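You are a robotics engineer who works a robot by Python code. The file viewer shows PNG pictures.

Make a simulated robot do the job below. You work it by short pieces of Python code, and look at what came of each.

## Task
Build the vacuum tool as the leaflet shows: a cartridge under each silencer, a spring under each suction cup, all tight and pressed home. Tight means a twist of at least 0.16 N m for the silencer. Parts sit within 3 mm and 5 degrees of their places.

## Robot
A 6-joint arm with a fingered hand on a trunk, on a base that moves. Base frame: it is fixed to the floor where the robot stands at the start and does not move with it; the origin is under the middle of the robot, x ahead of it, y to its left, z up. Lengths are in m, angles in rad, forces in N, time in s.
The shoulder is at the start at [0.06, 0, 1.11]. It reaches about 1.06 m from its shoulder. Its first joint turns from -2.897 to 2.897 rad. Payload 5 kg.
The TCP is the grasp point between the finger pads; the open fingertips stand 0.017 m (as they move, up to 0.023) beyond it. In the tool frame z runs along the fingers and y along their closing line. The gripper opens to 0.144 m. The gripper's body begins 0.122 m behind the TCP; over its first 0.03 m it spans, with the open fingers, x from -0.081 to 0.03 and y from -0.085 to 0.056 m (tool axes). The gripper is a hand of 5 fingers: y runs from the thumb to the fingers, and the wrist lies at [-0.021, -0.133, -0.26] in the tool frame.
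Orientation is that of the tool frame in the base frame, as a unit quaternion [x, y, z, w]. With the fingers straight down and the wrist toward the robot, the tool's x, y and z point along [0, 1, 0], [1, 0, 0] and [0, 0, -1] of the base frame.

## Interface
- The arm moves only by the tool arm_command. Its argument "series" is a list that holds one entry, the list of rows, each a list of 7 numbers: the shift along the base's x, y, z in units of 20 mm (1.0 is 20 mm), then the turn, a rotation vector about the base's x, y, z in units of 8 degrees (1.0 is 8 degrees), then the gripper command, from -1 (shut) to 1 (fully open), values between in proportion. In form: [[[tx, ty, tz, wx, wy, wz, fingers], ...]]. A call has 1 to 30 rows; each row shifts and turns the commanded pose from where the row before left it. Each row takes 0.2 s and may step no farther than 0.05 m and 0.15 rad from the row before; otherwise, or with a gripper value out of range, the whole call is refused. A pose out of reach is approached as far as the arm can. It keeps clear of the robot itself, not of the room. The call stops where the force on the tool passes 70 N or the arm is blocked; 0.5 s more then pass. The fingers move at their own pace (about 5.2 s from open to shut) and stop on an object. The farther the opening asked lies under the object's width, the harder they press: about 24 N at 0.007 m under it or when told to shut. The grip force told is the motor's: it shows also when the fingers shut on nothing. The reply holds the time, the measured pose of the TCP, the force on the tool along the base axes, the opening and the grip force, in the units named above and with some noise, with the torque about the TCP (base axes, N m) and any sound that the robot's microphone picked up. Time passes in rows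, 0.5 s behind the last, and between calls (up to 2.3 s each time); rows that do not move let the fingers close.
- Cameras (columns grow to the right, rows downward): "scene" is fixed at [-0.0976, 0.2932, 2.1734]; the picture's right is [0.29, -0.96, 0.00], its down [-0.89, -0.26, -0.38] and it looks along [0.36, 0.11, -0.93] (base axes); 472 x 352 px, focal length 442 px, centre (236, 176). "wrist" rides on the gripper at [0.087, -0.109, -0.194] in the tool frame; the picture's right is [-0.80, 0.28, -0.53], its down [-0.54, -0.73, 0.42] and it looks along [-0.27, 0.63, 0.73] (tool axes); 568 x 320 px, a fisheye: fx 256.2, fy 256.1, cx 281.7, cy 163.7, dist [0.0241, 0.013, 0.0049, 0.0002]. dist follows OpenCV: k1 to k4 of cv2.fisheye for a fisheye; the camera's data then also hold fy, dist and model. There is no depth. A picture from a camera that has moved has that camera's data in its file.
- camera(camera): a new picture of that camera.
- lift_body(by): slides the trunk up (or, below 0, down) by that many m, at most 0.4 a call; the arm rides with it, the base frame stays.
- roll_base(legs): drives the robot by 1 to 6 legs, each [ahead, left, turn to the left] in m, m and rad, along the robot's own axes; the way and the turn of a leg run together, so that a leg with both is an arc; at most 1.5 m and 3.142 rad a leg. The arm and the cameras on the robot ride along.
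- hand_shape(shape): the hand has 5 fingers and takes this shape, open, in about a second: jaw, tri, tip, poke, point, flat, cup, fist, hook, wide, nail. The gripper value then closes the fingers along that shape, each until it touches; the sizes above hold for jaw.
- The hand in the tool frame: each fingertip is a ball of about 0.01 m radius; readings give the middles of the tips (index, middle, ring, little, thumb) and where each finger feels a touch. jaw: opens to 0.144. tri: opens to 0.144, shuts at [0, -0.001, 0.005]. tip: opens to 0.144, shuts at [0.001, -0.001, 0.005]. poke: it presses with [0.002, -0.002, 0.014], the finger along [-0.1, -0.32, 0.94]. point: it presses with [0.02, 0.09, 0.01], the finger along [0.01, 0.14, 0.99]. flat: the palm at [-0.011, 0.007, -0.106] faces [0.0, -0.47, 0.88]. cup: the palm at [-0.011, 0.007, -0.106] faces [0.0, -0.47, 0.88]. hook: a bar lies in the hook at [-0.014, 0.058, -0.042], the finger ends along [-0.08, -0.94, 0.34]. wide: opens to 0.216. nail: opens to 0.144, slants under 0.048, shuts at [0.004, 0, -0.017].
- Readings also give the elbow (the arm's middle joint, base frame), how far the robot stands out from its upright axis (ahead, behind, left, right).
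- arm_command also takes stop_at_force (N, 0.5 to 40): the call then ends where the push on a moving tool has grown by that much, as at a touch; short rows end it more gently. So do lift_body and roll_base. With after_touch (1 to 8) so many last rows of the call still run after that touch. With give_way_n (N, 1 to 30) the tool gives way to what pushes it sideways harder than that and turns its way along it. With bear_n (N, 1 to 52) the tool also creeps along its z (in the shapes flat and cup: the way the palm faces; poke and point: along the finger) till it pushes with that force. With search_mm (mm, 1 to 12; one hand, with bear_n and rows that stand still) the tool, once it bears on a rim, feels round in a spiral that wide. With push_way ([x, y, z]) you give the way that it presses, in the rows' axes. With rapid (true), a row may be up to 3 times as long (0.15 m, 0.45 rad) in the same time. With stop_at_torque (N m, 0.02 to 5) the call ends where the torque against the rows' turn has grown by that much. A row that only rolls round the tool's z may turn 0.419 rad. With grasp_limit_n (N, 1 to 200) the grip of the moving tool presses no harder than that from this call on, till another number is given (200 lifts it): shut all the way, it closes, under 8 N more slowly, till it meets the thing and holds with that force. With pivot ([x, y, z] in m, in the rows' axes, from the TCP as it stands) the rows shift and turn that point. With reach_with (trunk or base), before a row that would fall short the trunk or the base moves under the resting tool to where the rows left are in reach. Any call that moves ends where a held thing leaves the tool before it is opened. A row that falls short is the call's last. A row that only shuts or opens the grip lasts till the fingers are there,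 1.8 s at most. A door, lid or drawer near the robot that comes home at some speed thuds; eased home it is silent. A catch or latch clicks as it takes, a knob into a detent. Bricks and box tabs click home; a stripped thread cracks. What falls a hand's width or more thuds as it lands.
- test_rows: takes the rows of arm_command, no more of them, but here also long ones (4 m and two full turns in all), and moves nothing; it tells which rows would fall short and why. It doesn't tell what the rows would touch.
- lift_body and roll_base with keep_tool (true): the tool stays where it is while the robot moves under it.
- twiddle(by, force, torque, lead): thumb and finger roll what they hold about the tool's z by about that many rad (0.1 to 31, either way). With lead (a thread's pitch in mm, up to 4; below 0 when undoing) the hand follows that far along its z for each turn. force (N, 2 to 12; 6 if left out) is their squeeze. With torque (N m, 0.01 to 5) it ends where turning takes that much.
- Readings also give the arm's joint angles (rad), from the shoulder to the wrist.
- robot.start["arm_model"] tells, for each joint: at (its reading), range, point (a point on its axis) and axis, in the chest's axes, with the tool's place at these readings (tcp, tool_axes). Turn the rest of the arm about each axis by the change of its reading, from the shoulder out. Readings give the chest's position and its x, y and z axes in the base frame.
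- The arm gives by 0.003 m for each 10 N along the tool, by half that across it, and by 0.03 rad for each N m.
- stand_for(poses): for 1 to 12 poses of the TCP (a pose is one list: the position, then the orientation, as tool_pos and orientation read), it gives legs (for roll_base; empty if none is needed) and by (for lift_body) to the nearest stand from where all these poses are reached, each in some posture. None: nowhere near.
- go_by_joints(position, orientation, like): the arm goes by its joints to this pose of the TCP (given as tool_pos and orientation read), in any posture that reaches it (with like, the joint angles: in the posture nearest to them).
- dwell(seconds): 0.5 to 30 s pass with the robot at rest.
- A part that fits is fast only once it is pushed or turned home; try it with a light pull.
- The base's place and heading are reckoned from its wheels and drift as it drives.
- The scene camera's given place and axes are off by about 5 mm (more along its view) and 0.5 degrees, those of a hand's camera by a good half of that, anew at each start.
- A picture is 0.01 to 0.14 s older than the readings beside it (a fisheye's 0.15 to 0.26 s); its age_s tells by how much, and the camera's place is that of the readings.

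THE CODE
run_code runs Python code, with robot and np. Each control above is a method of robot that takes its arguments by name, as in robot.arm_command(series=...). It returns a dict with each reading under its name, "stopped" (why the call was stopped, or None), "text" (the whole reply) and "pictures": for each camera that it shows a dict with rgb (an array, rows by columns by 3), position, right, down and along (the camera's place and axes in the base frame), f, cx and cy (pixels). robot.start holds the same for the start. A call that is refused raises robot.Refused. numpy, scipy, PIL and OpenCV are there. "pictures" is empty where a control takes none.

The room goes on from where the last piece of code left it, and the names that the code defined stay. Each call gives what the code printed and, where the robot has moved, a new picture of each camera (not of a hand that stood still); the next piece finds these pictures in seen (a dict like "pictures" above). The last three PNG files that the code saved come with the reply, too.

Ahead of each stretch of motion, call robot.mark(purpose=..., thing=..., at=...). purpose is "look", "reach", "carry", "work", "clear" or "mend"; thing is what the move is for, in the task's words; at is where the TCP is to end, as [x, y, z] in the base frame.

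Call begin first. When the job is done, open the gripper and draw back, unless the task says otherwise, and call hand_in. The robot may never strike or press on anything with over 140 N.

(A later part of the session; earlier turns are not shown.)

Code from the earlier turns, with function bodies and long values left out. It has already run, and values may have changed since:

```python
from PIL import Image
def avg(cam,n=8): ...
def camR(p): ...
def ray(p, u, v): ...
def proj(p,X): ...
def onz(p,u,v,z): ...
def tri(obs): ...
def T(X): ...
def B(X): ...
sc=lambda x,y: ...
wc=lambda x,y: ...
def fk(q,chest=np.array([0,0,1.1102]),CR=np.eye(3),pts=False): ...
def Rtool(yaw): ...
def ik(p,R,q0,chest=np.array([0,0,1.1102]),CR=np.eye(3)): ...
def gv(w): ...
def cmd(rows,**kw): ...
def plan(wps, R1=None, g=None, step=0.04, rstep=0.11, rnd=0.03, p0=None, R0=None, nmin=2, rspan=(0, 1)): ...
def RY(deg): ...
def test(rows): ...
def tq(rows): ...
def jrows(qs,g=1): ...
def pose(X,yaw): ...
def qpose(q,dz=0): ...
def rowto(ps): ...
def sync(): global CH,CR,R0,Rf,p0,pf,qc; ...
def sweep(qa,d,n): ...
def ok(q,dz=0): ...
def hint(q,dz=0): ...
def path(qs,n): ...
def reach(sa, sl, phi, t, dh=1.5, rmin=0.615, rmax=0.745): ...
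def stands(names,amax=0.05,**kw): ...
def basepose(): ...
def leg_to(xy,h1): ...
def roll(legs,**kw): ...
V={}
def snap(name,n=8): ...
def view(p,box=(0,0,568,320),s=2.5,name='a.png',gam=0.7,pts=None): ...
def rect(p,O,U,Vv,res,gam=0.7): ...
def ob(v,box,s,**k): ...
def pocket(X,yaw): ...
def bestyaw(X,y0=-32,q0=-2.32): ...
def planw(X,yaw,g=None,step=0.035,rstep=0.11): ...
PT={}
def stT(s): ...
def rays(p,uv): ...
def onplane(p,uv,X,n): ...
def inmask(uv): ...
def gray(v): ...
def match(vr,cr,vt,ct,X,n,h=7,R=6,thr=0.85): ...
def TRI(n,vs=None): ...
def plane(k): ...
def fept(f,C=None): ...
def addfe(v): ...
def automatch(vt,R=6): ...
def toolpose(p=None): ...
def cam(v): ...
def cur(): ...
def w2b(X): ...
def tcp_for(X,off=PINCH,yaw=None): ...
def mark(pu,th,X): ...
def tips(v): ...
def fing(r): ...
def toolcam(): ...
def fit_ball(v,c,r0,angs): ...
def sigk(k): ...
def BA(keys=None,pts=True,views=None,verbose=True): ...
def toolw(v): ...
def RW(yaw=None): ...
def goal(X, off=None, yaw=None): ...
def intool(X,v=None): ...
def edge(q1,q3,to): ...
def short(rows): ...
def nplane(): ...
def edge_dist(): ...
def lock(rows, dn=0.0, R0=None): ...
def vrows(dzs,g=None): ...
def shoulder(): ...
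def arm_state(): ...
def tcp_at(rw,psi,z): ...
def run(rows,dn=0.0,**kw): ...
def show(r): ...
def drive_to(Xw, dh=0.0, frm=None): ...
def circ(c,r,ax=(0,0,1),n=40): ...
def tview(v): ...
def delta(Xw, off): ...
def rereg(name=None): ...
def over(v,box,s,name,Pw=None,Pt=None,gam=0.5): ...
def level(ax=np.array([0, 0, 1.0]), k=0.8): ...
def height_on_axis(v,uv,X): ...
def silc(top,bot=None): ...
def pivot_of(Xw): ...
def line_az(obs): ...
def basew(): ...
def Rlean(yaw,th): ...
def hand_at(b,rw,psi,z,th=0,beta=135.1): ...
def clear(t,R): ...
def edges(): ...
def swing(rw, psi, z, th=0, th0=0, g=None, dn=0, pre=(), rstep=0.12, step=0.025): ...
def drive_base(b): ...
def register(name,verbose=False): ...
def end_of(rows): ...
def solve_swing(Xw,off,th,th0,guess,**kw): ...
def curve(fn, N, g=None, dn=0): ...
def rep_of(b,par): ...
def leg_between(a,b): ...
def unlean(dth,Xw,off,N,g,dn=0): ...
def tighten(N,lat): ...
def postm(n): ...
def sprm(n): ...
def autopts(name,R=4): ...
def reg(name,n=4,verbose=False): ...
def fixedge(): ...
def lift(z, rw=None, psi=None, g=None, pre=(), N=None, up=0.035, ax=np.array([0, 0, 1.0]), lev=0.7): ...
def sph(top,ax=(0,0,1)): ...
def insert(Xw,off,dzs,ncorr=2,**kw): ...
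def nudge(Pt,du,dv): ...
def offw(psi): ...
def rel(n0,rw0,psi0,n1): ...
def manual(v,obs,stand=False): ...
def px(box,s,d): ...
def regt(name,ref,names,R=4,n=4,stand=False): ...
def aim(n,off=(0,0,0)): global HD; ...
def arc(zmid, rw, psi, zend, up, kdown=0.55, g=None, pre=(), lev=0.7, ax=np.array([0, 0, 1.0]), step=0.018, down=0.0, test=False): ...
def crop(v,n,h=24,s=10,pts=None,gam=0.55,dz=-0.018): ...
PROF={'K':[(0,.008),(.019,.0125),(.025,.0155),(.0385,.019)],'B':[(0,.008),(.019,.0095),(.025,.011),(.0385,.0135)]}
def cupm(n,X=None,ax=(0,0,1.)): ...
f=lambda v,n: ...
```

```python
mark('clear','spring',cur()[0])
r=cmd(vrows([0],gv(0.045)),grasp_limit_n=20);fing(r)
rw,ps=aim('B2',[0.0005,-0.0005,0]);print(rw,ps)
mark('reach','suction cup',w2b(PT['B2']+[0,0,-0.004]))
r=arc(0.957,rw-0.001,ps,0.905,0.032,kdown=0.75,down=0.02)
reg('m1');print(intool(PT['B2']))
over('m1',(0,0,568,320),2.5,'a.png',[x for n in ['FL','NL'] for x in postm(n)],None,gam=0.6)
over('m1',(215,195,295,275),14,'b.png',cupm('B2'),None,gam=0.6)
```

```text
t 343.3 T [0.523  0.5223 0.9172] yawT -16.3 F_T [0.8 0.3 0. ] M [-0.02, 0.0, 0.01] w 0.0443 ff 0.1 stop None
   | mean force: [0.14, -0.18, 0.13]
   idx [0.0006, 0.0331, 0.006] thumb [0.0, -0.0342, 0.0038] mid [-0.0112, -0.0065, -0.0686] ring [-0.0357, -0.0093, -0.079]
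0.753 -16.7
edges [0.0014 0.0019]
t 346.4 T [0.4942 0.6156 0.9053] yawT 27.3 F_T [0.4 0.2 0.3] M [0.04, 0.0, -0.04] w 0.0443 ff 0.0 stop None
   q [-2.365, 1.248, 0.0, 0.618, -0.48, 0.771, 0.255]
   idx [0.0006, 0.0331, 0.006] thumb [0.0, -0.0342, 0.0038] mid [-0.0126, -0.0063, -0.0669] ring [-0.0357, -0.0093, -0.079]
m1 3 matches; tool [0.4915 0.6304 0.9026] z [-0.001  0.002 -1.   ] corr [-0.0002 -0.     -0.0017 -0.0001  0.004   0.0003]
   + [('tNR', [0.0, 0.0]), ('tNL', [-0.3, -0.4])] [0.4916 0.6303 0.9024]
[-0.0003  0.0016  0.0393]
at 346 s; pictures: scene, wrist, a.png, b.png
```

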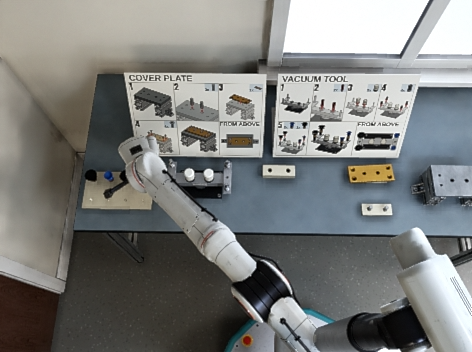

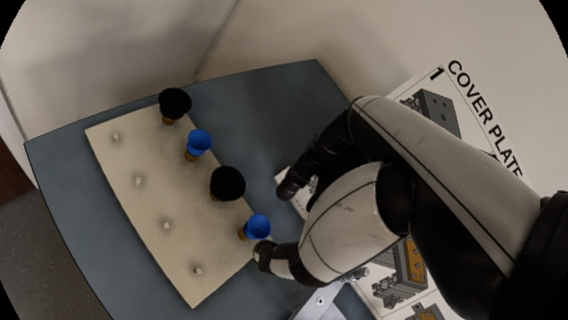

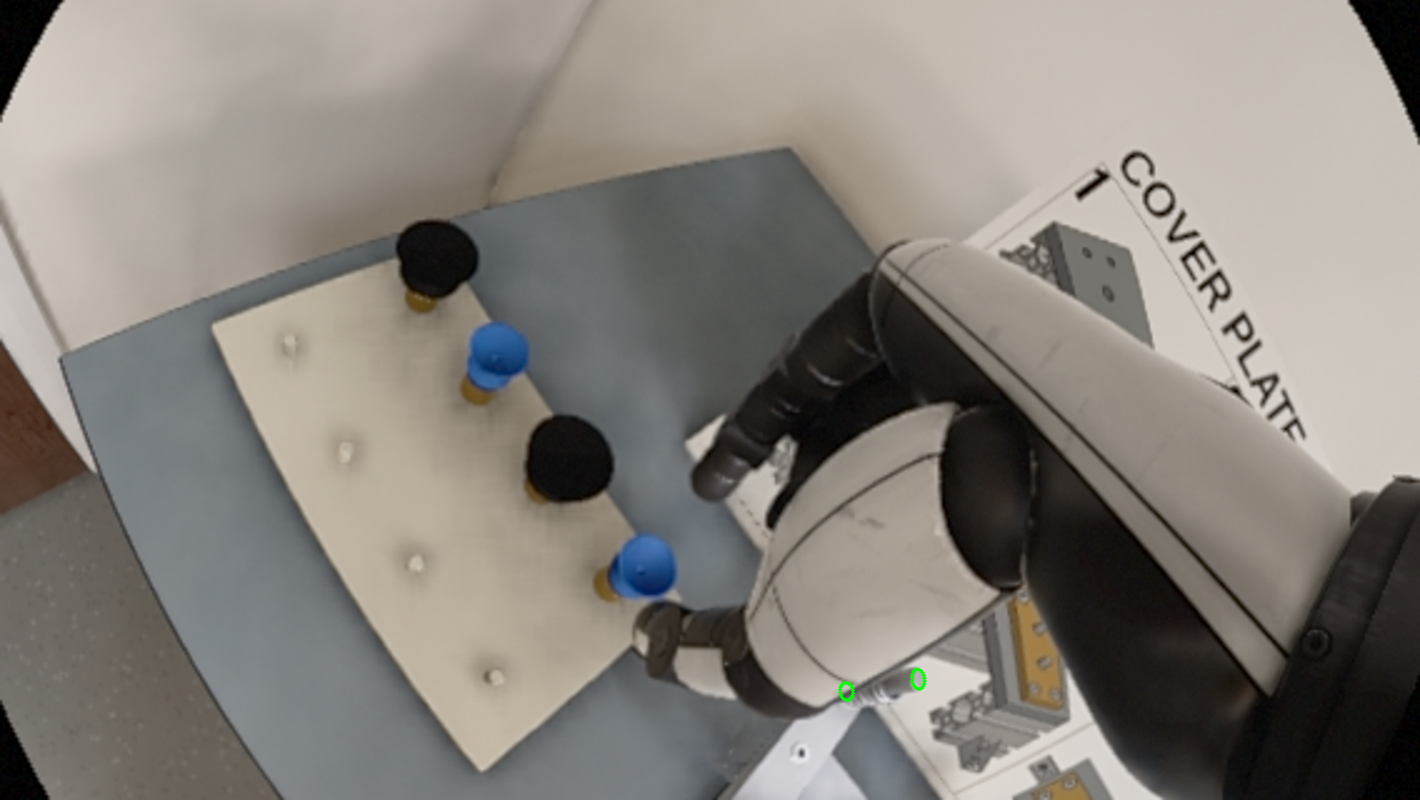

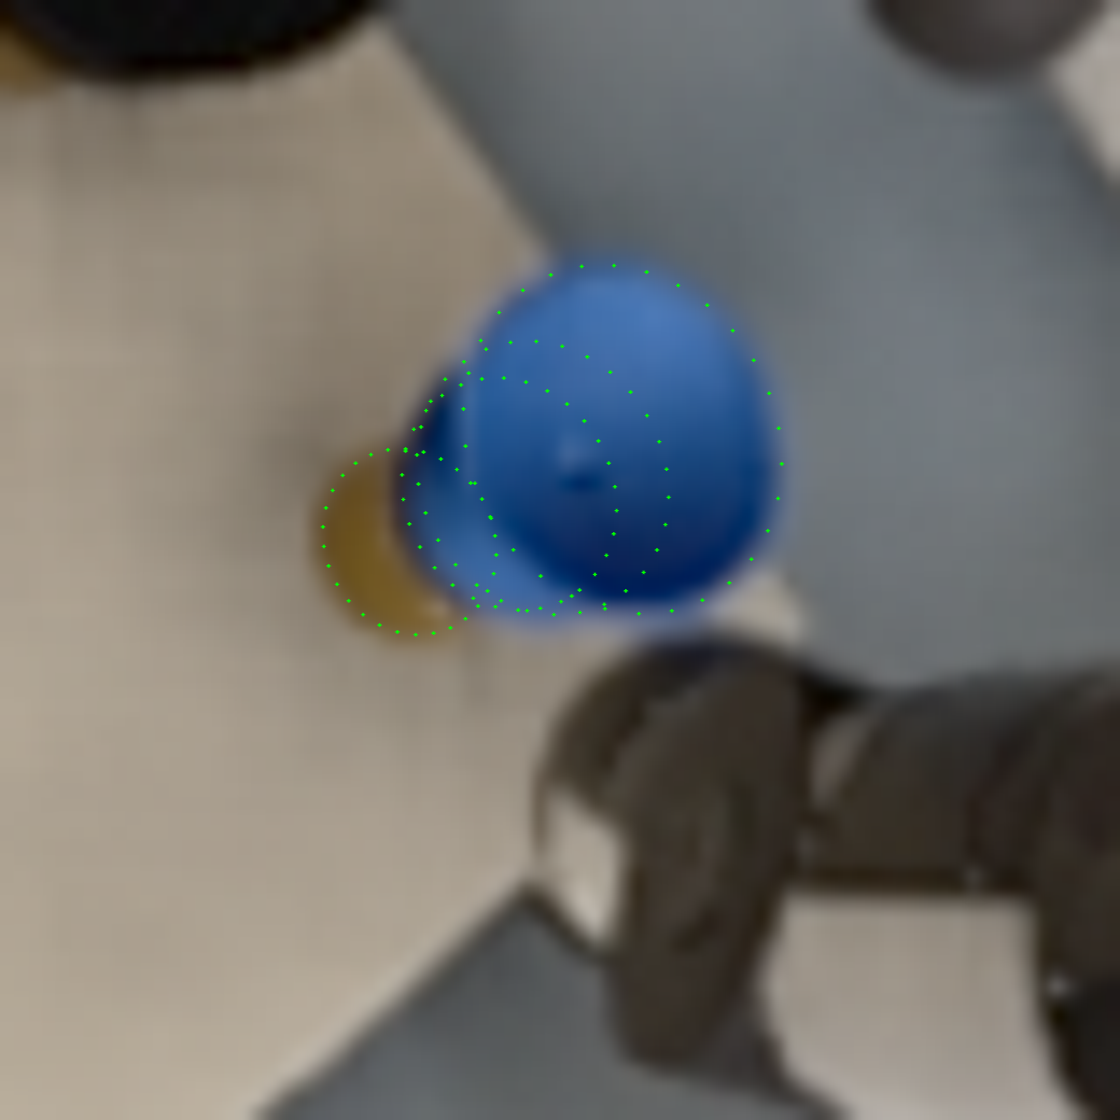

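```python
GC=np.array([0.0005,-0.0007,-0.0045])
u=proj(cam('m1'),PT['B2']);Xs=onz(cam('m1'),u[0]-0.3,u[1]+0.4,PT['B2'][2])
X=cur()[0]+delta(Xs,GC)
r=run(plan([X],None,None,step=0.012),fixedge(),stop_at_force=4)
regt('m2','m1',['tNR','k3','k4','K1','B1','tNL']);print(intool(PT['B2']))
over('m2',(230,180,310,260),14,'b.png',cupm('B2'),None,gam=0.6)
```

```text
edges [0.0014 0.0025]
t 348.9 T [0.4961 0.6151 0.8617] yawT 27.3 F_T [-0.4  0.4 -0.8] M [0.04, 0.0, -0.04] w 0.0443 ff 0.1 stop None
   idx [0.0006, 0.0331, 0.006] thumb [0.0, -0.0342, 0.0038] q [-2.363, 1.326, 0.0, 0.581, -0.482, 0.724, 0.286]
m2 15 matches; tool [0.4933 0.6304 0.8589] z [-0.001  0.002 -1.   ] corr [ 0.0002 -0.0005 -0.0001 -0.0002  0.0009 -0.0004]
   + [('tNL', [0.5, 0.2])] [0.4929 0.6305 0.8591]
{'k3': [0.5, 0.4], 'k4': [-0.3, -0.1], 'B1': [0.4, 0.7], 'tNL': [-0.0, -0.1]} [0.4926 0.6308 0.8592] [-0.0019  0.0023 -1.    ] [-0.0002 -0.0002  0.0004  0.0004  0.0021 -0.001 ]
[-0.0001  0.0005 -0.0039]
at 349 s; pictures: scene, wrist, b.png
```

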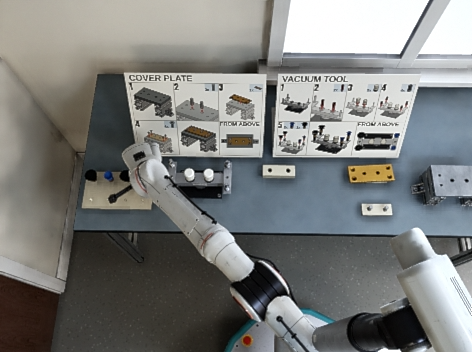

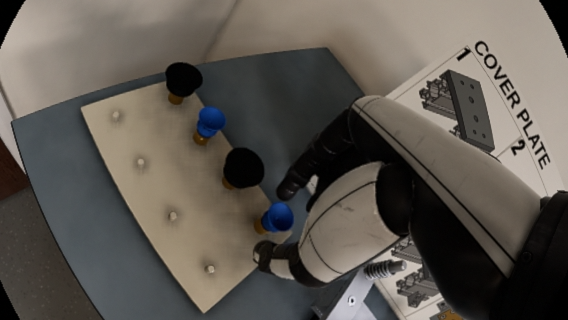

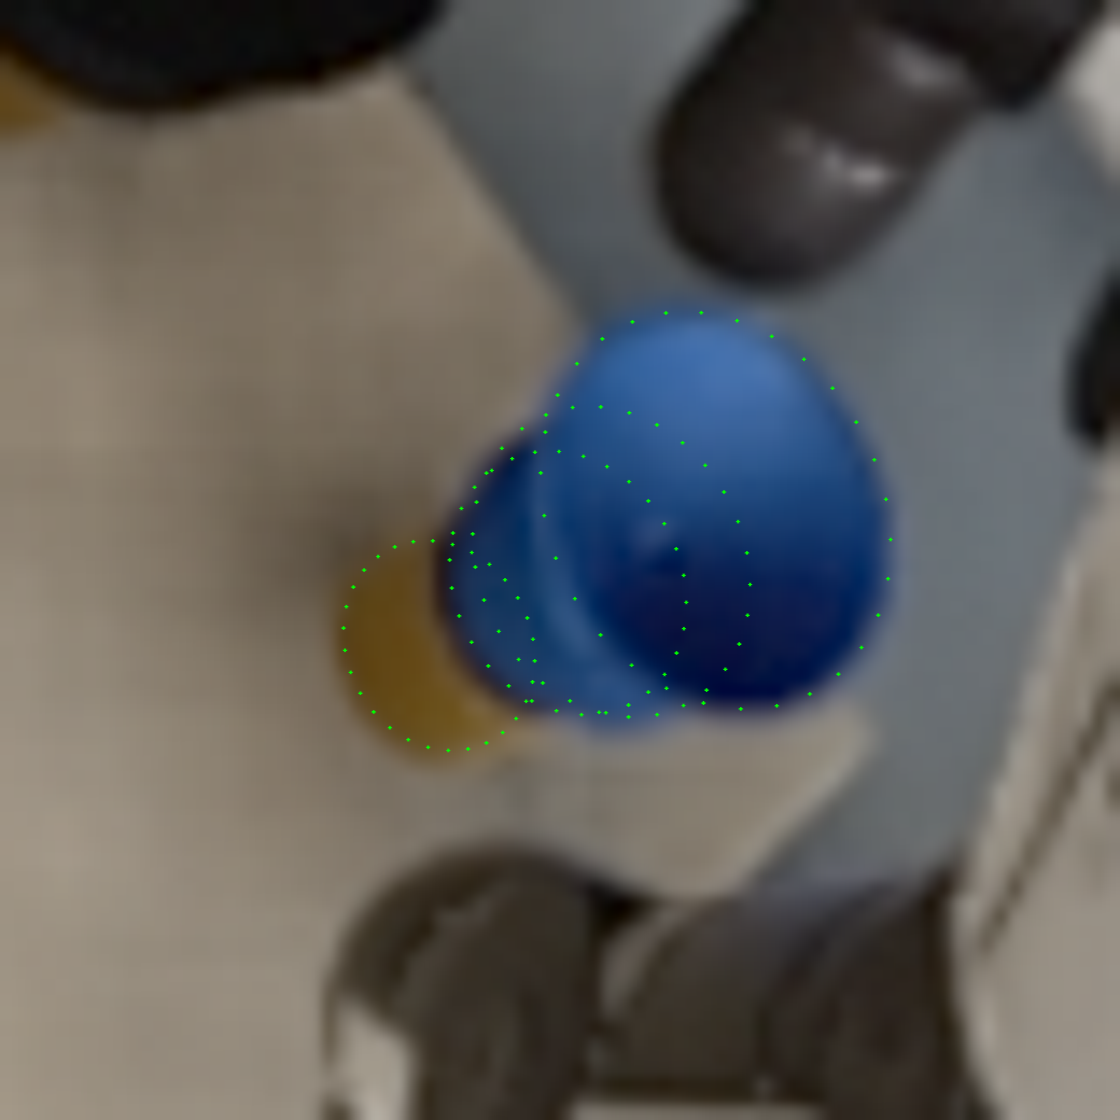

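```python
r=cmd(vrows([0],gv(0.012)),grasp_limit_n=9);fing(r)
regt('m3','m2',['tNR','k3','k4','K1','B1','tNL']);print(intool(PT['B2']))
over('m3',(230,180,310,260),14,'b.png',cupm('B2'),None,gam=0.6)
```

```text
t 350.2 T [0.4965 0.6153 0.8617] yawT 27.3 F_T [ 0.7  0.9 -0.1] M [0.05, -0.04, 0.03] w 0.0196 ff 9.1 stop None
   | mean force: [0.48, 0.44, -0.24]
   | touch: [[-0.0002, 0.0111, 0.0024], -, -, -, [0.0008, -0.0131, -0.004]]
   idx [0.0007, 0.0175, 0.0051] thumb [0.0002, -0.0189, 0.003] mid [-0.0129, -0.0053, -0.0751] ring [-0.0349, -0.0103, -0.0857]
m3 15 matches; tool [0.4937 0.6307 0.859 ] z [ 0.001  0.002 -1.   ] corr [ 0.0003 -0.0005 -0.0001  0.0002  0.0006 -0.0003]
   + [('tNL', [0.3, 0.1])] [0.4935 0.6307 0.8592]
{'k3': [-0.1, -0.2], 'k4': [0.0, 0.1], 'B1': [0.3, 0.0], 'tNL': [0.0, 0.1]} [0.4934 0.6308 0.8592] [ 0.0003  0.003  -1.    ] [ 0.     -0.0004  0.0001  0.0007  0.0012 -0.0003]
[ 0.0002 -0.0002 -0.0039]
at 350 s; pictures: scene, wrist, b.png
```

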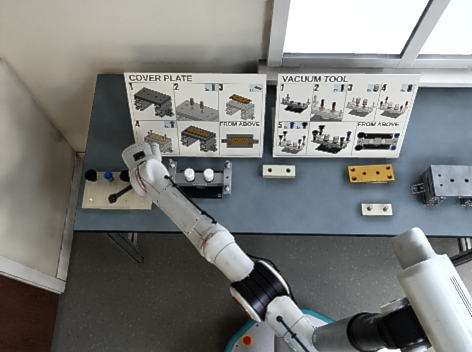

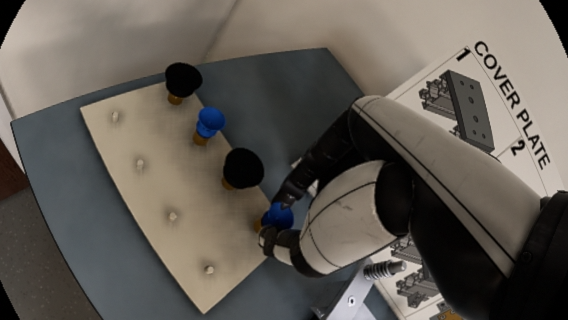

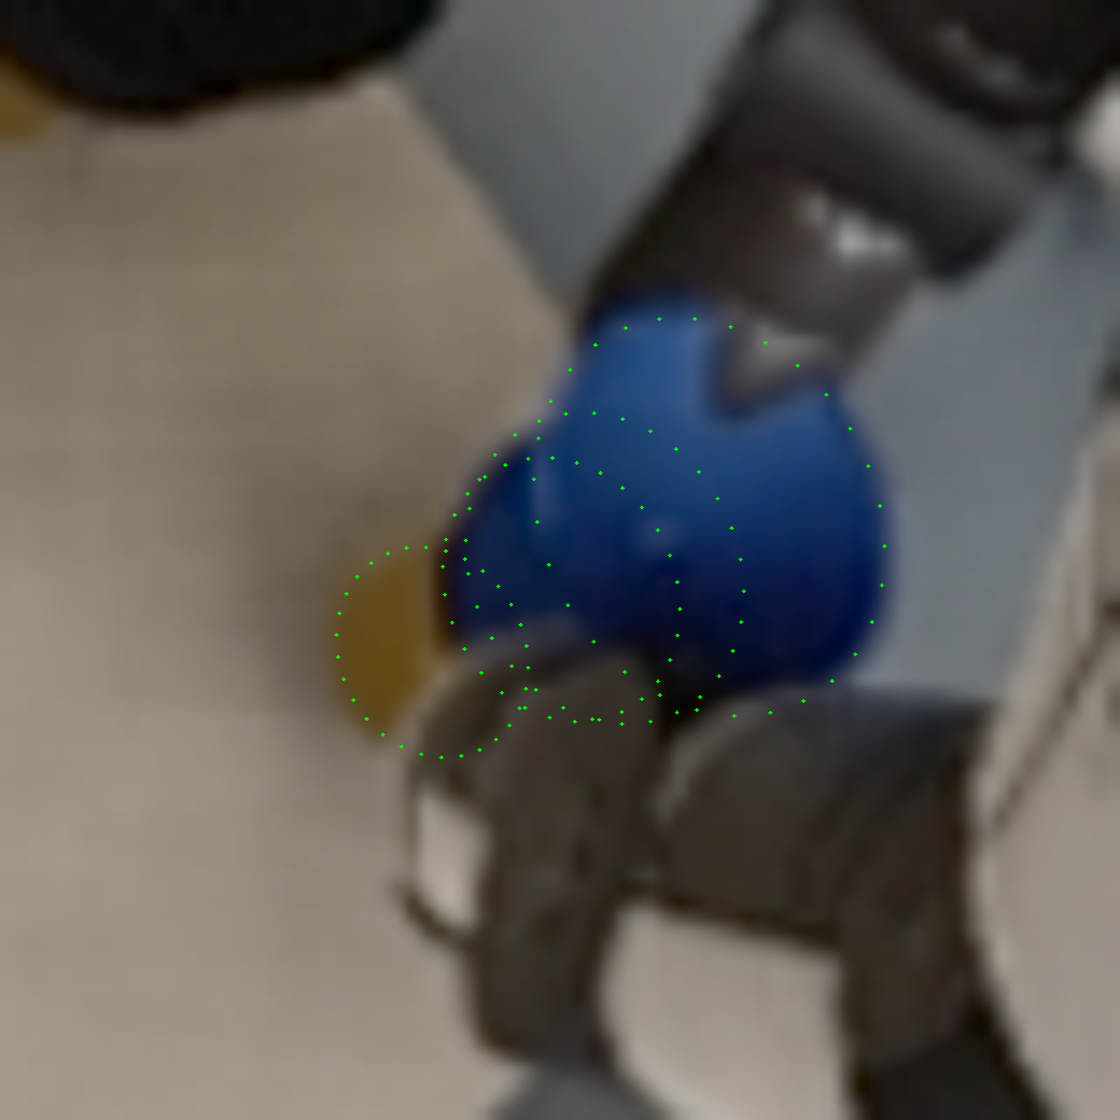

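```python
mark('carry','suction cup',w2b(PT['FR']+[0,0,0.021]))
r=lift(0.982,0.70,-50,pre=[0.003,0.005],up=0.085);fing(r)
reg('m4')
CB=np.array([0.0002,0.0,0.0346]);CTp=np.array([0.0002,0.0,-0.0039])
def cuph(k): return cupm(k,CB,CTp-CB)
over('m4',(230,180,310,260),14,'b.png',None,cuph('B'),gam=0.6)
```

```text
edges [0.0014 0.0025]
t 354.6 T [0.4835 0.5069 0.984 ] yawT -6.6 F_T [-0.9  0.2  0. ] M [-0.01, 0.0, -0.03] w 0.0193 ff 9.3 stop None
   | touch: [[-0.0004, 0.0116, 0.0011], -, -, -, [0.0009, -0.0132, -0.0018]]
   idx [0.0007, 0.0175, 0.0051] thumb [0.0002, -0.0189, 0.003] q [-2.365, 0.915, 0.0, 1.028, -0.929, 1.005, 0.965]
   idx [0.0007, 0.0175, 0.0051] thumb [0.0002, -0.0189, 0.003] mid [-0.0119, -0.0022, -0.0841] ring [-0.0355, -0.0076, -0.0928]
m4 160 matches; tool [0.4824 0.5193 0.9831] z [ 0.003 -0.002 -1.   ] corr [ 0.002  -0.0005 -0.0003 -0.0035 -0.0014 -0.0011]
   + [('tFR', [0.0, -0.1]), ('tNR', [0.2, -0.1]), ('sL', [-0.5, -0.0])] [0.4824 0.5193 0.9831]
at 355 s; pictures: scene, wrist, b.png
```

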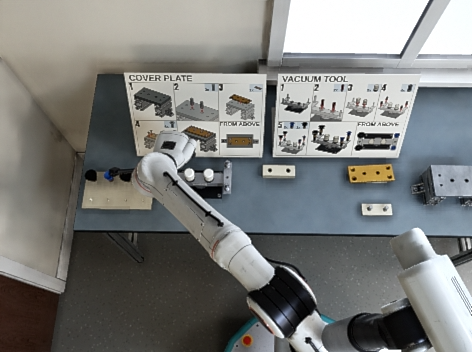

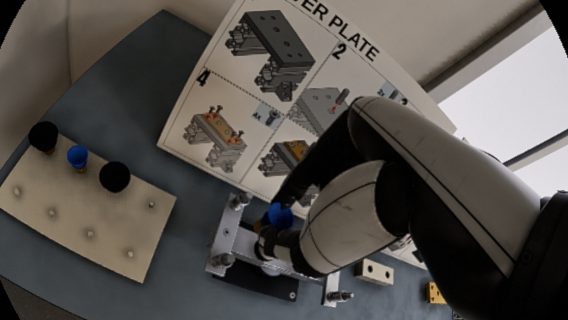

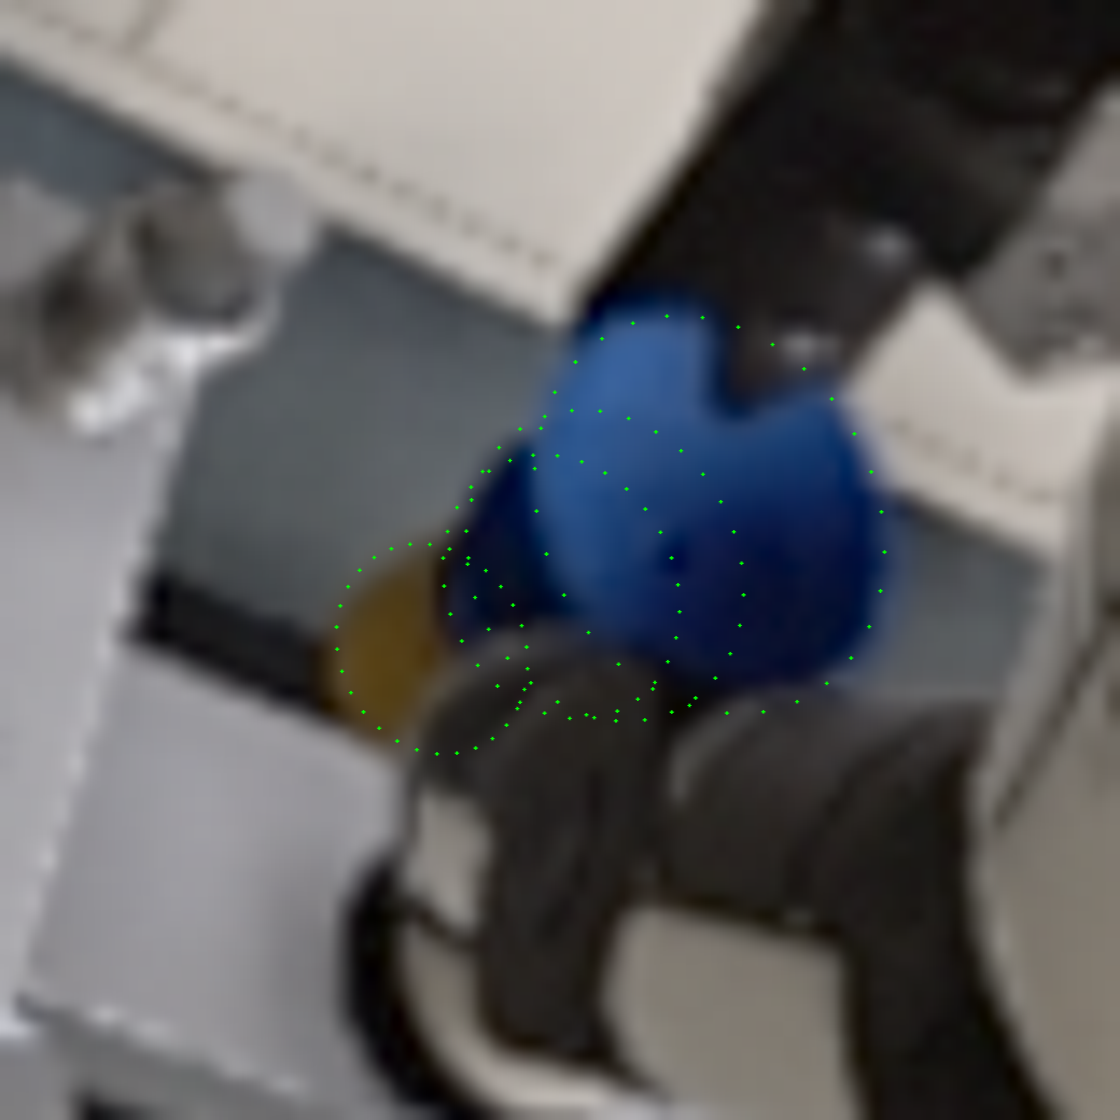

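```python
r=drive_to(PT['FR']+[0.0,0.004,0]);reg('m5',8);print(intool(PT['FR']))
over('m5',(230,180,310,260),14,'b.png',postm('FR'),cuph('B'),gam=0.6)
a=view(V['m2'],(248,196,298,242),14,None,0.6);b=view(V['m5'],(248,196,298,242),14,None,0.5);Image.fromarray(np.hstack([a,b])).save('a.png')
```

```text
t 356.1 T [0.5272 0.3509 0.9846] yawT -6.5 F_T [ 0.1  0.8 -1. ] M [-0.07, 0.0, 0.0] w 0.0193 ff 9.4 stop None
   | touch: [[-0.0002, 0.0116, 0.0012], -, -, -, [0.0009, -0.0129, -0.0004]]
base T [-0.1171 -0.0849] -91.68 q [-2.367, 0.916, 0.0, 1.026, -0.929, 1.005, 0.965]
stand 16 [0.0008 0.0088 0.008 ] 271
m5 279 matches; tool [0.5275 0.3614 0.9828] z [ 0.004  0.004 -1.   ] corr [ 0.     -0.     -0.0005  0.0026  0.0005 -0.    ]
   + [('tFR', [0.3, -0.1]), ('tNR', [1.1, 0.3]), ('sL', [0.2, -0.0]), ('pNL', [-0.3, -0.5]), ('pNR', [0.1, -0.1])] [0.5275 0.3614 0.9828]
[-0.0041 -0.0023  0.0553]
at 356 s; pictures: scene, wrist, b.png, a.png
```

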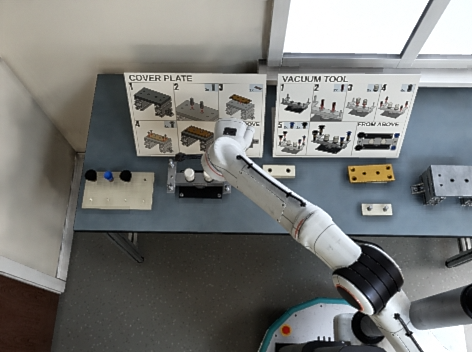

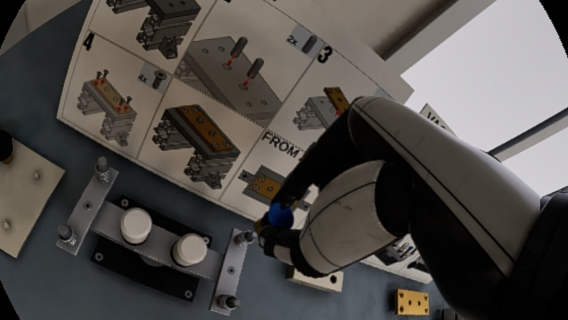

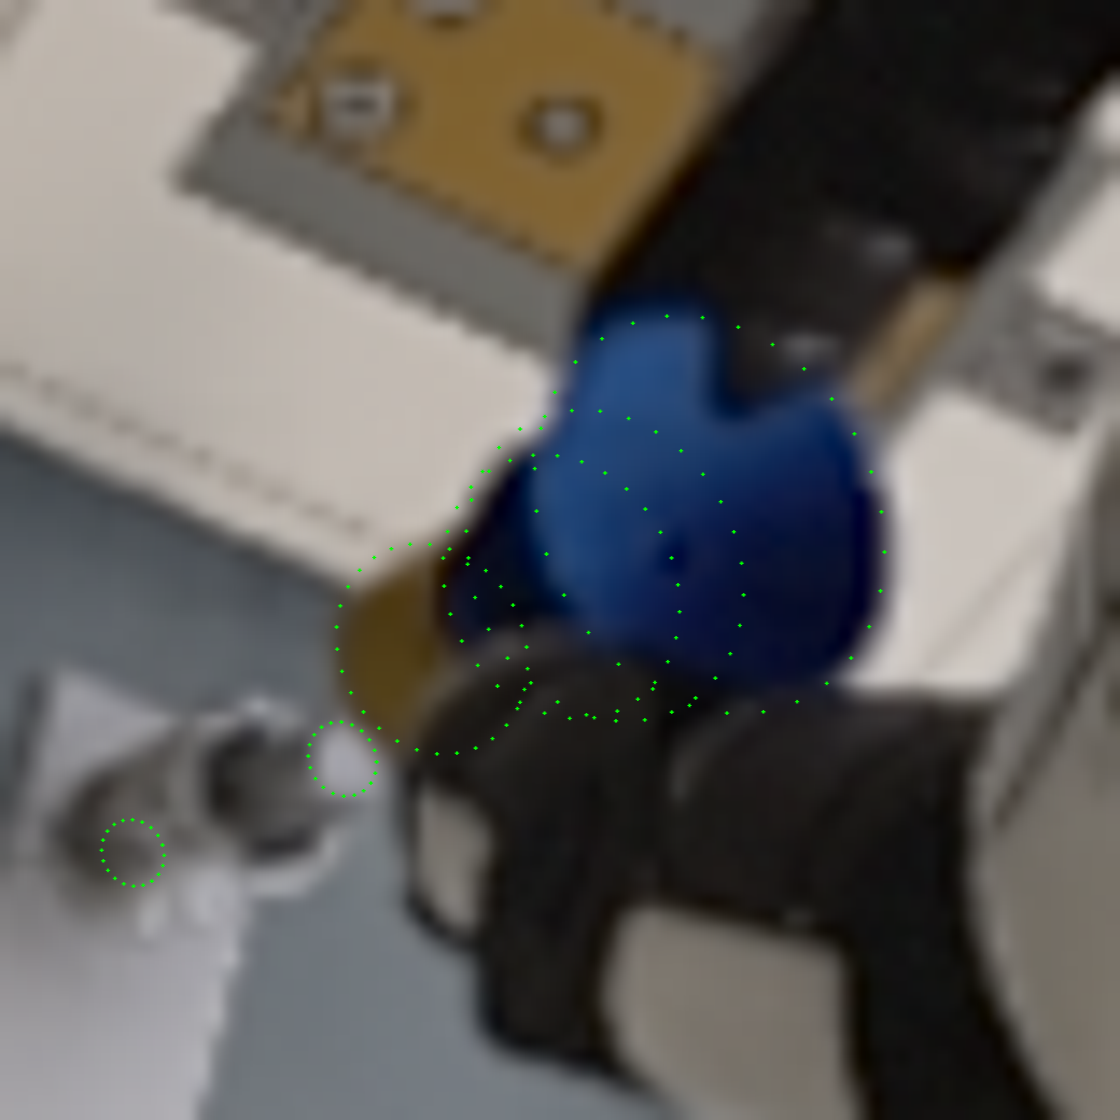

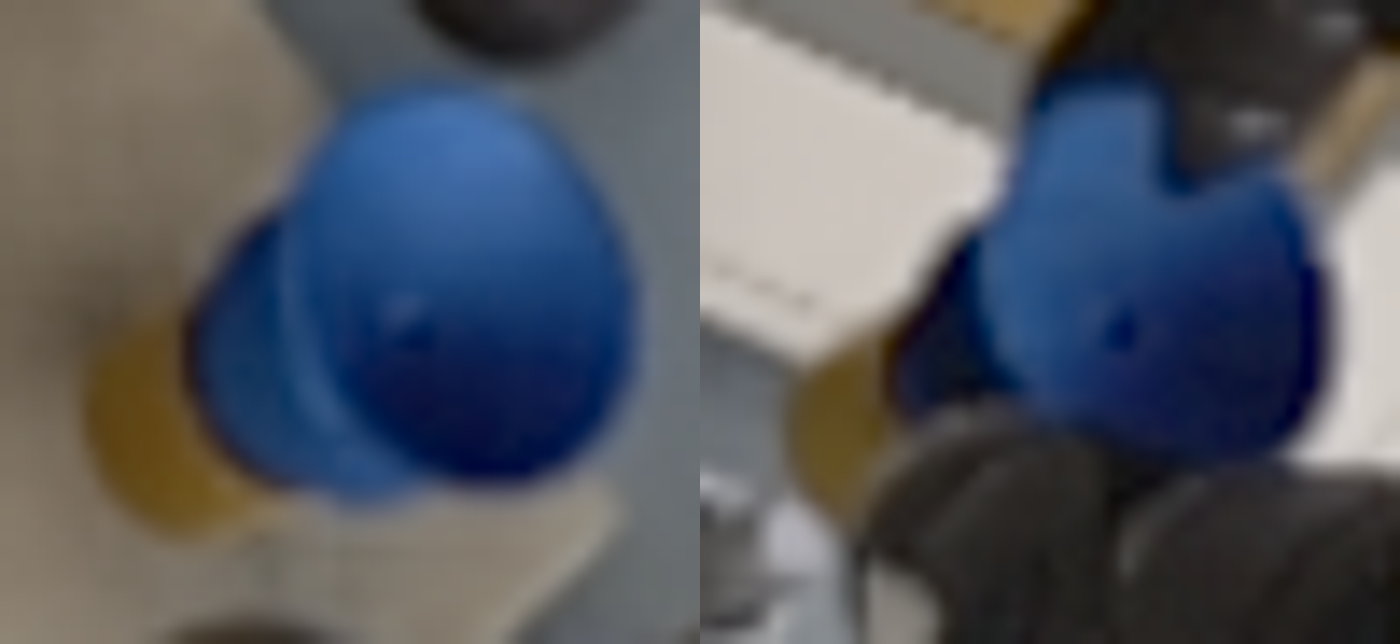

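```python
from scipy.ndimage import map_coordinates
from scipy.optimize import least_squares
def edgefit(v,C,rad,a0,a1,n=16,fitr=False,R=2.0,ax=(0,0,1.)):
    # C: ring centre in the tool frame; picture angles a0..a1 (deg, 180 = left, 270 = up)
    t=toolcam();im=V[v]['rgb'].astype(float);C=np.array(C,float)
    for it in range(3):
        ring=proj(t,circ(C,rad,ax,360));c=proj(t,C);an=np.degrees(np.arctan2(*(ring-c).T[::-1]))%360;E=[]
        for a in np.linspace(a0,a1,n)%360:
            q=ring[np.abs((an-a+180)%360-180).argmin()];d=(q-c)/np.linalg.norm(q-c);s=np.arange(-R,R+.01,.05);P_=q+np.outer(s,d)
            f=lambda P:np.array([map_coordinates(im[...,k],[P[:,1]-.5,P[:,0]-.5],order=3) for k in range(3)]).T
            g=np.linalg.norm(f(P_+d*.6)-f(P_-d*.6),axis=1);i=g.argmax()
            if 0<i<len(s)-1: E.append(P_[i])
        Xe=np.array([onz(t,e[0],e[1],C[2]) for e in E])
        o=least_squares(lambda p:(np.linalg.norm(Xe[:,:2]-p[:2],axis=1)-(p[2] if fitr else rad))*1e3,np.r_[C[:2],rad],loss='soft_l1',f_scale=.3,x_scale=1e-3)
        C[:2]=o.x[:2];rad=o.x[2] if fitr else rad
    return C,rad,np.std(o.fun).round(2),len(E)
print(edgefit('m2',[0,0.0002,0.0345],0.0083,75,235,fitr=True))
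print(edgefit('m2',[0,0.0002,-0.004],0.0135,240,440,fitr=True))
for v in ['m2','m3','m4','m5']: print(v,edgefit(v,[0,-0.0005,0.0345],0.0085,135,235),edgefit(v,[0,0.0002,-0.004],0.0135,335,400))
```

```text
(array([-0.0002,  0.0002,  0.0345]), np.float64(0.008912466024902095), np.float64(0.46), 15)
(array([-0.0006,  0.0003, -0.004 ]), np.float64(0.013316965364543467), np.float64(0.26), 15)
m2 (array([-0.    , -0.0001,  0.0345]), 0.0085, np.float64(0.4), 16) (array([-0.0002,  0.0006, -0.004 ]), 0.0135, np.float64(0.12), 16)
m3 (array([-0.0003, -0.0012,  0.0345]), 0.0085, np.float64(0.17), 16) (array([-0.0006,  0.0002, -0.004 ]), 0.0135, np.float64(0.16), 16)
m4 (array([-0.0007, -0.0023,  0.0345]), 0.0085, np.float64(0.46), 14) (array([ 0.0003,  0.0007, -0.004 ]), 0.0135, np.float64(0.4), 14)
m5 (array([-0.0007, -0.0016,  0.0345]), 0.0085, np.float64(0.13), 15) (array([-0.0008,  0.0002, -0.004 ]), 0.0135, np.float64(0.21), 16)
at 356 s; pictures: none, as the robot has not moved
```

```python
CB=np.array([-0.0008,-0.0013,0.0345]);CTp=np.array([-0.0008,0.0002,-0.004]);AX=(CB-CTp)/np.linalg.norm(CB-CTp)
def hover(n,gap=0.0035,k=0.85):
    p,R=cur();R1=level(AX,k);X=p+delta(PT[n]+[0,0,gap],CB)-(R1-R)@CB
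    return run(plan([X],R1,None,step=0.008),fixedge())
r=hover('FR');reg('m6');e=intool(PT['FR'])-CB;print(e,toolw('m6')[1]@AX,T(delta(PT['FR'],CB))-T(np.zeros(3)))
over('m6',(230,180,310,260),14,'b.png',postm('FR'),cuph('B'),gam=0.6)
```

```text
edges [0.0025 0.0011]
t 357.5 T [0.5247 0.3475 0.9668] yawT -2.9 F_T [-0.1  0.1 -0.4] M [0.01, 0.01, -0.02] w 0.0193 ff 9.1 stop None
   | touch: [[-0.0002, 0.0112, 0.0001], -, -, -, [0.0009, -0.0121, -0.001]]
   idx [0.0007, 0.0175, 0.0051] thumb [0.0002, -0.0189, 0.003] q [-2.365, 0.892, 0.0, 1.122, -0.956, 0.888, 1.026]
m6 268 matches; tool [0.5249 0.3586 0.9661] z [ 0.032 -0.002 -0.999] corr [ 0.0001  0.0014  0.      0.0017  0.0006 -0.0015]
   + [('tFR', [0.4, 0.0]), ('sL', [-0.0, 0.1]), ('pNL', [-0.3, -0.5]), ('pNR', [-0.0, 0.1])] [0.5249 0.3586 0.966 ]
[0.0001 0.0001 0.004 ] [-0.0071 -0.0005 -1.    ] [ 0.0003  0.0001 -0.004 ]
at 357 s; pictures: scene, wrist, b.png
```

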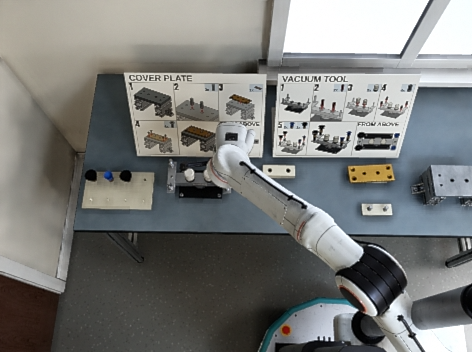

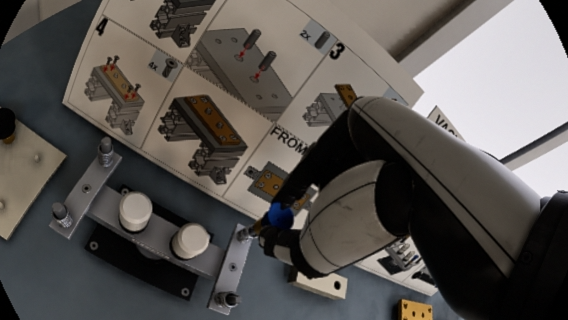

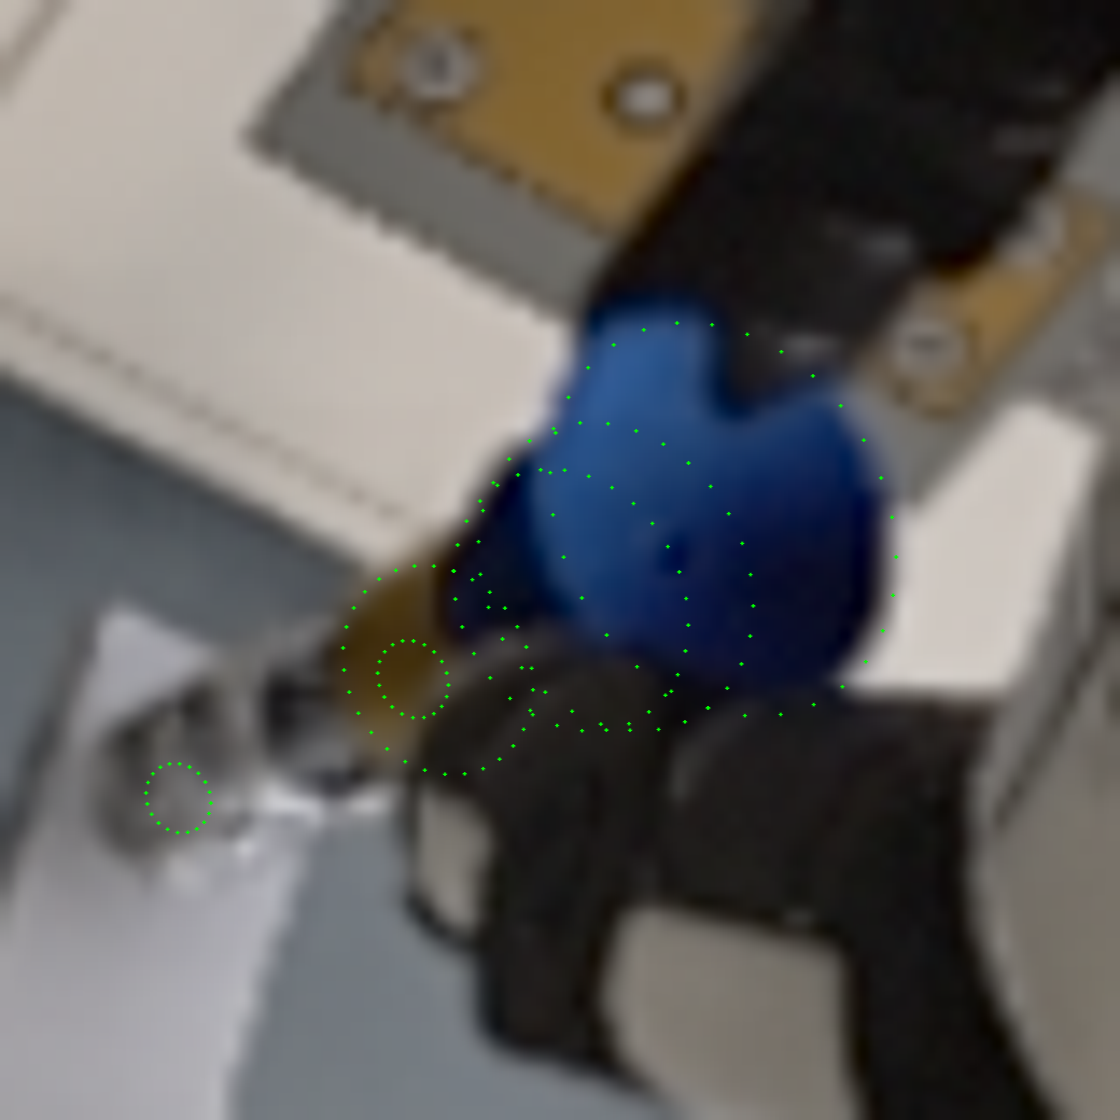

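```python
mark('work','suction cup',cur()[0]+[0,0,-0.017])
r=insert('FR' and PT['FR'],CB,[.0015]*13,stop_at_force=4)
reg('m7');e=intool(PT['FR'])-CB;print(e)
over('m7',(230,180,310,260),14,'b.png',postm('FR'),cuph('B'),gam=0.6)
```

```text
t 360.8 T [0.5246 0.3466 0.95  ] yawT -2.9 F_T [ 0.1 -2.5 -2. ] M [0.02, -0.02, -0.02] w 0.0193 ff 9.4 stop stopped in row 13: the force on the tool changed by as much as was asked; the commanded pose now lies on the row's line, as far along as the tool got
   | touch: [[-0.0003, 0.0106, 0.0034], -, -, -, [0.0008, -0.0129, -0.0018]]
   | heard: snap
   | stopped in row 13: the force on the tool changed by as much as was asked; the commanded pose now lies on the row's line, as far along as the tool got
   idx [0.0007, 0.0175, 0.0051] thumb [-0.0001, -0.0201, 0.0029] q [-2.363, 0.915, 0.0, 1.127, -0.97, 0.864, 1.059]
m7 274 matches; tool [0.5257 0.3577 0.9483] z [ 0.032 -0.002 -0.999] corr [-0.0008  0.0025 -0.0002  0.002   0.0005 -0.001 ]
   + [('tFR', [0.5, 0.3]), ('sL', [0.2, 0.1]), ('pNL', [-0.2, -0.3]), ('pNR', [0.3, -0.1])] [0.5257 0.3578 0.9483]
[ 0.0009 -0.0001 -0.0137]
at 361 s; pictures: scene, wrist, b.png
```

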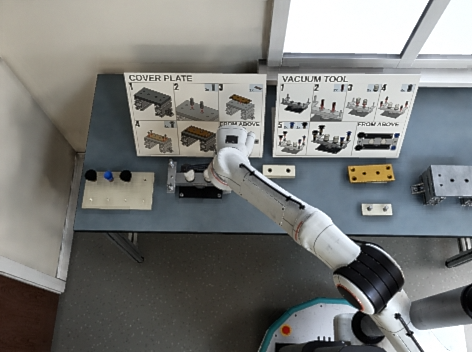

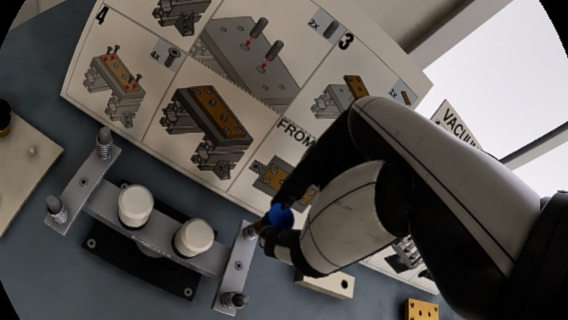

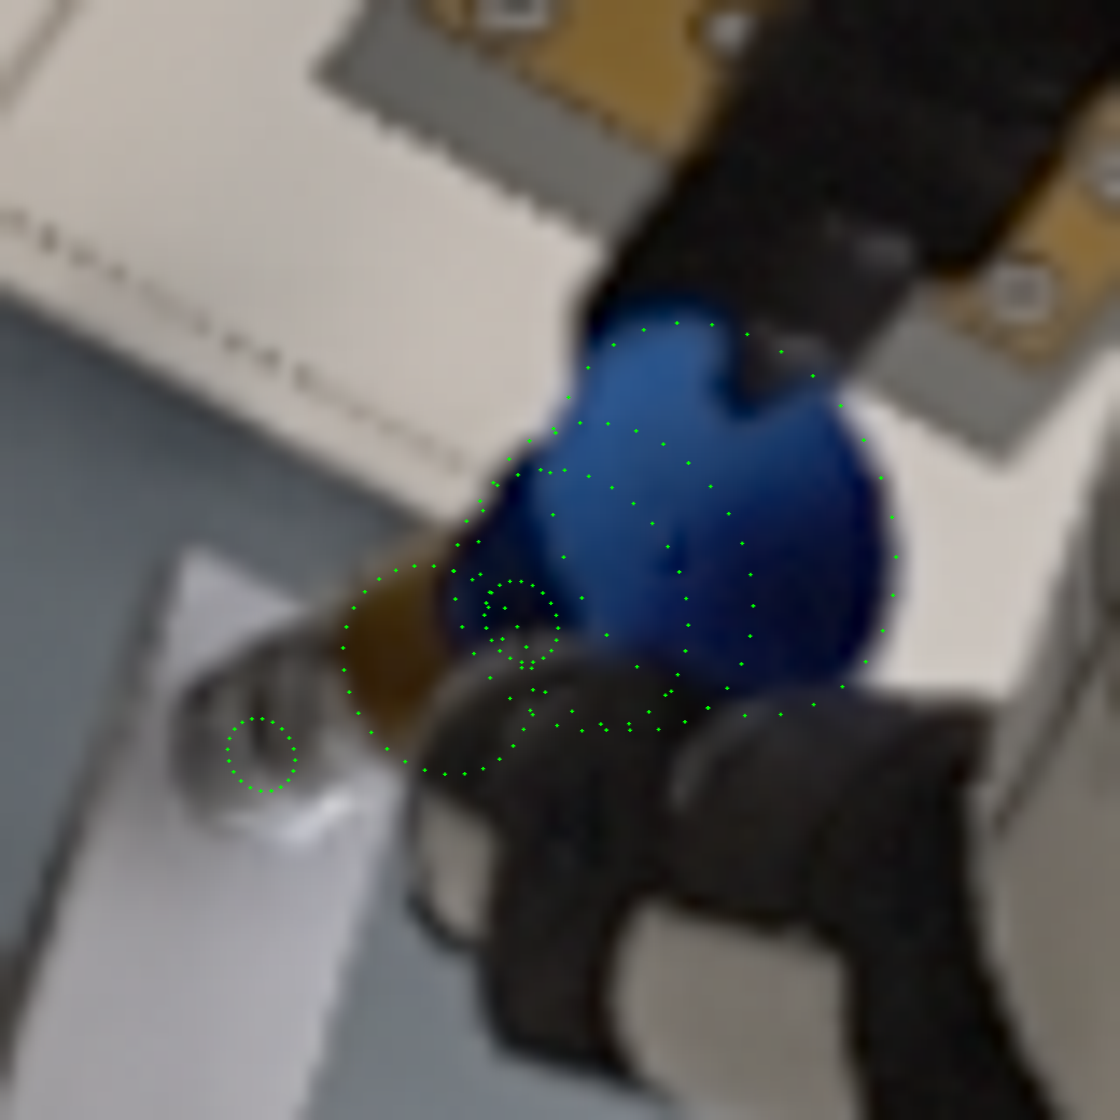

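```python
z0=cur()[0][2]
r=cmd(vrows([-.001,-.001,-.001,0,0,0]),stop_at_force=9);print('dz',cur()[0][2]-z0);reg('m8');print(intool(PT['FR'])-CB)
over('m8',(230,180,310,260),14,'a.png',postm('FR'),cuph('B'),gam=0.6)
```

```text
t 362.1 T [0.5252 0.3472 0.9494] yawT -3.0 F_T [-1.6 -4.7  3.4] M [0.03, -0.06, -0.02] w 0.0193 ff 9.5 stop None
   | mean force: [-0.81, -4.5, 3.4]
   | touch: [[0.0002, 0.0096, 0.0038], -, -, -, [0.0007, -0.0127, -0.0016]]
dz -8.434219252351216e-05
m8 272 matches; tool [0.5258 0.3586 0.9478] z [ 0.034 -0.001 -0.999] corr [-0.0002  0.0035 -0.0007  0.002  -0.0001 -0.0006]
   + [('tFR', [0.5, 0.2]), ('sL', [0.1, -0.1]), ('pNL', [-0.2, -0.3]), ('pNR', [0.2, -0.0])] [0.5258 0.3586 0.9478]
[-0.     -0.0002 -0.0142]
at 362 s; pictures: scene, wrist, a.png
```

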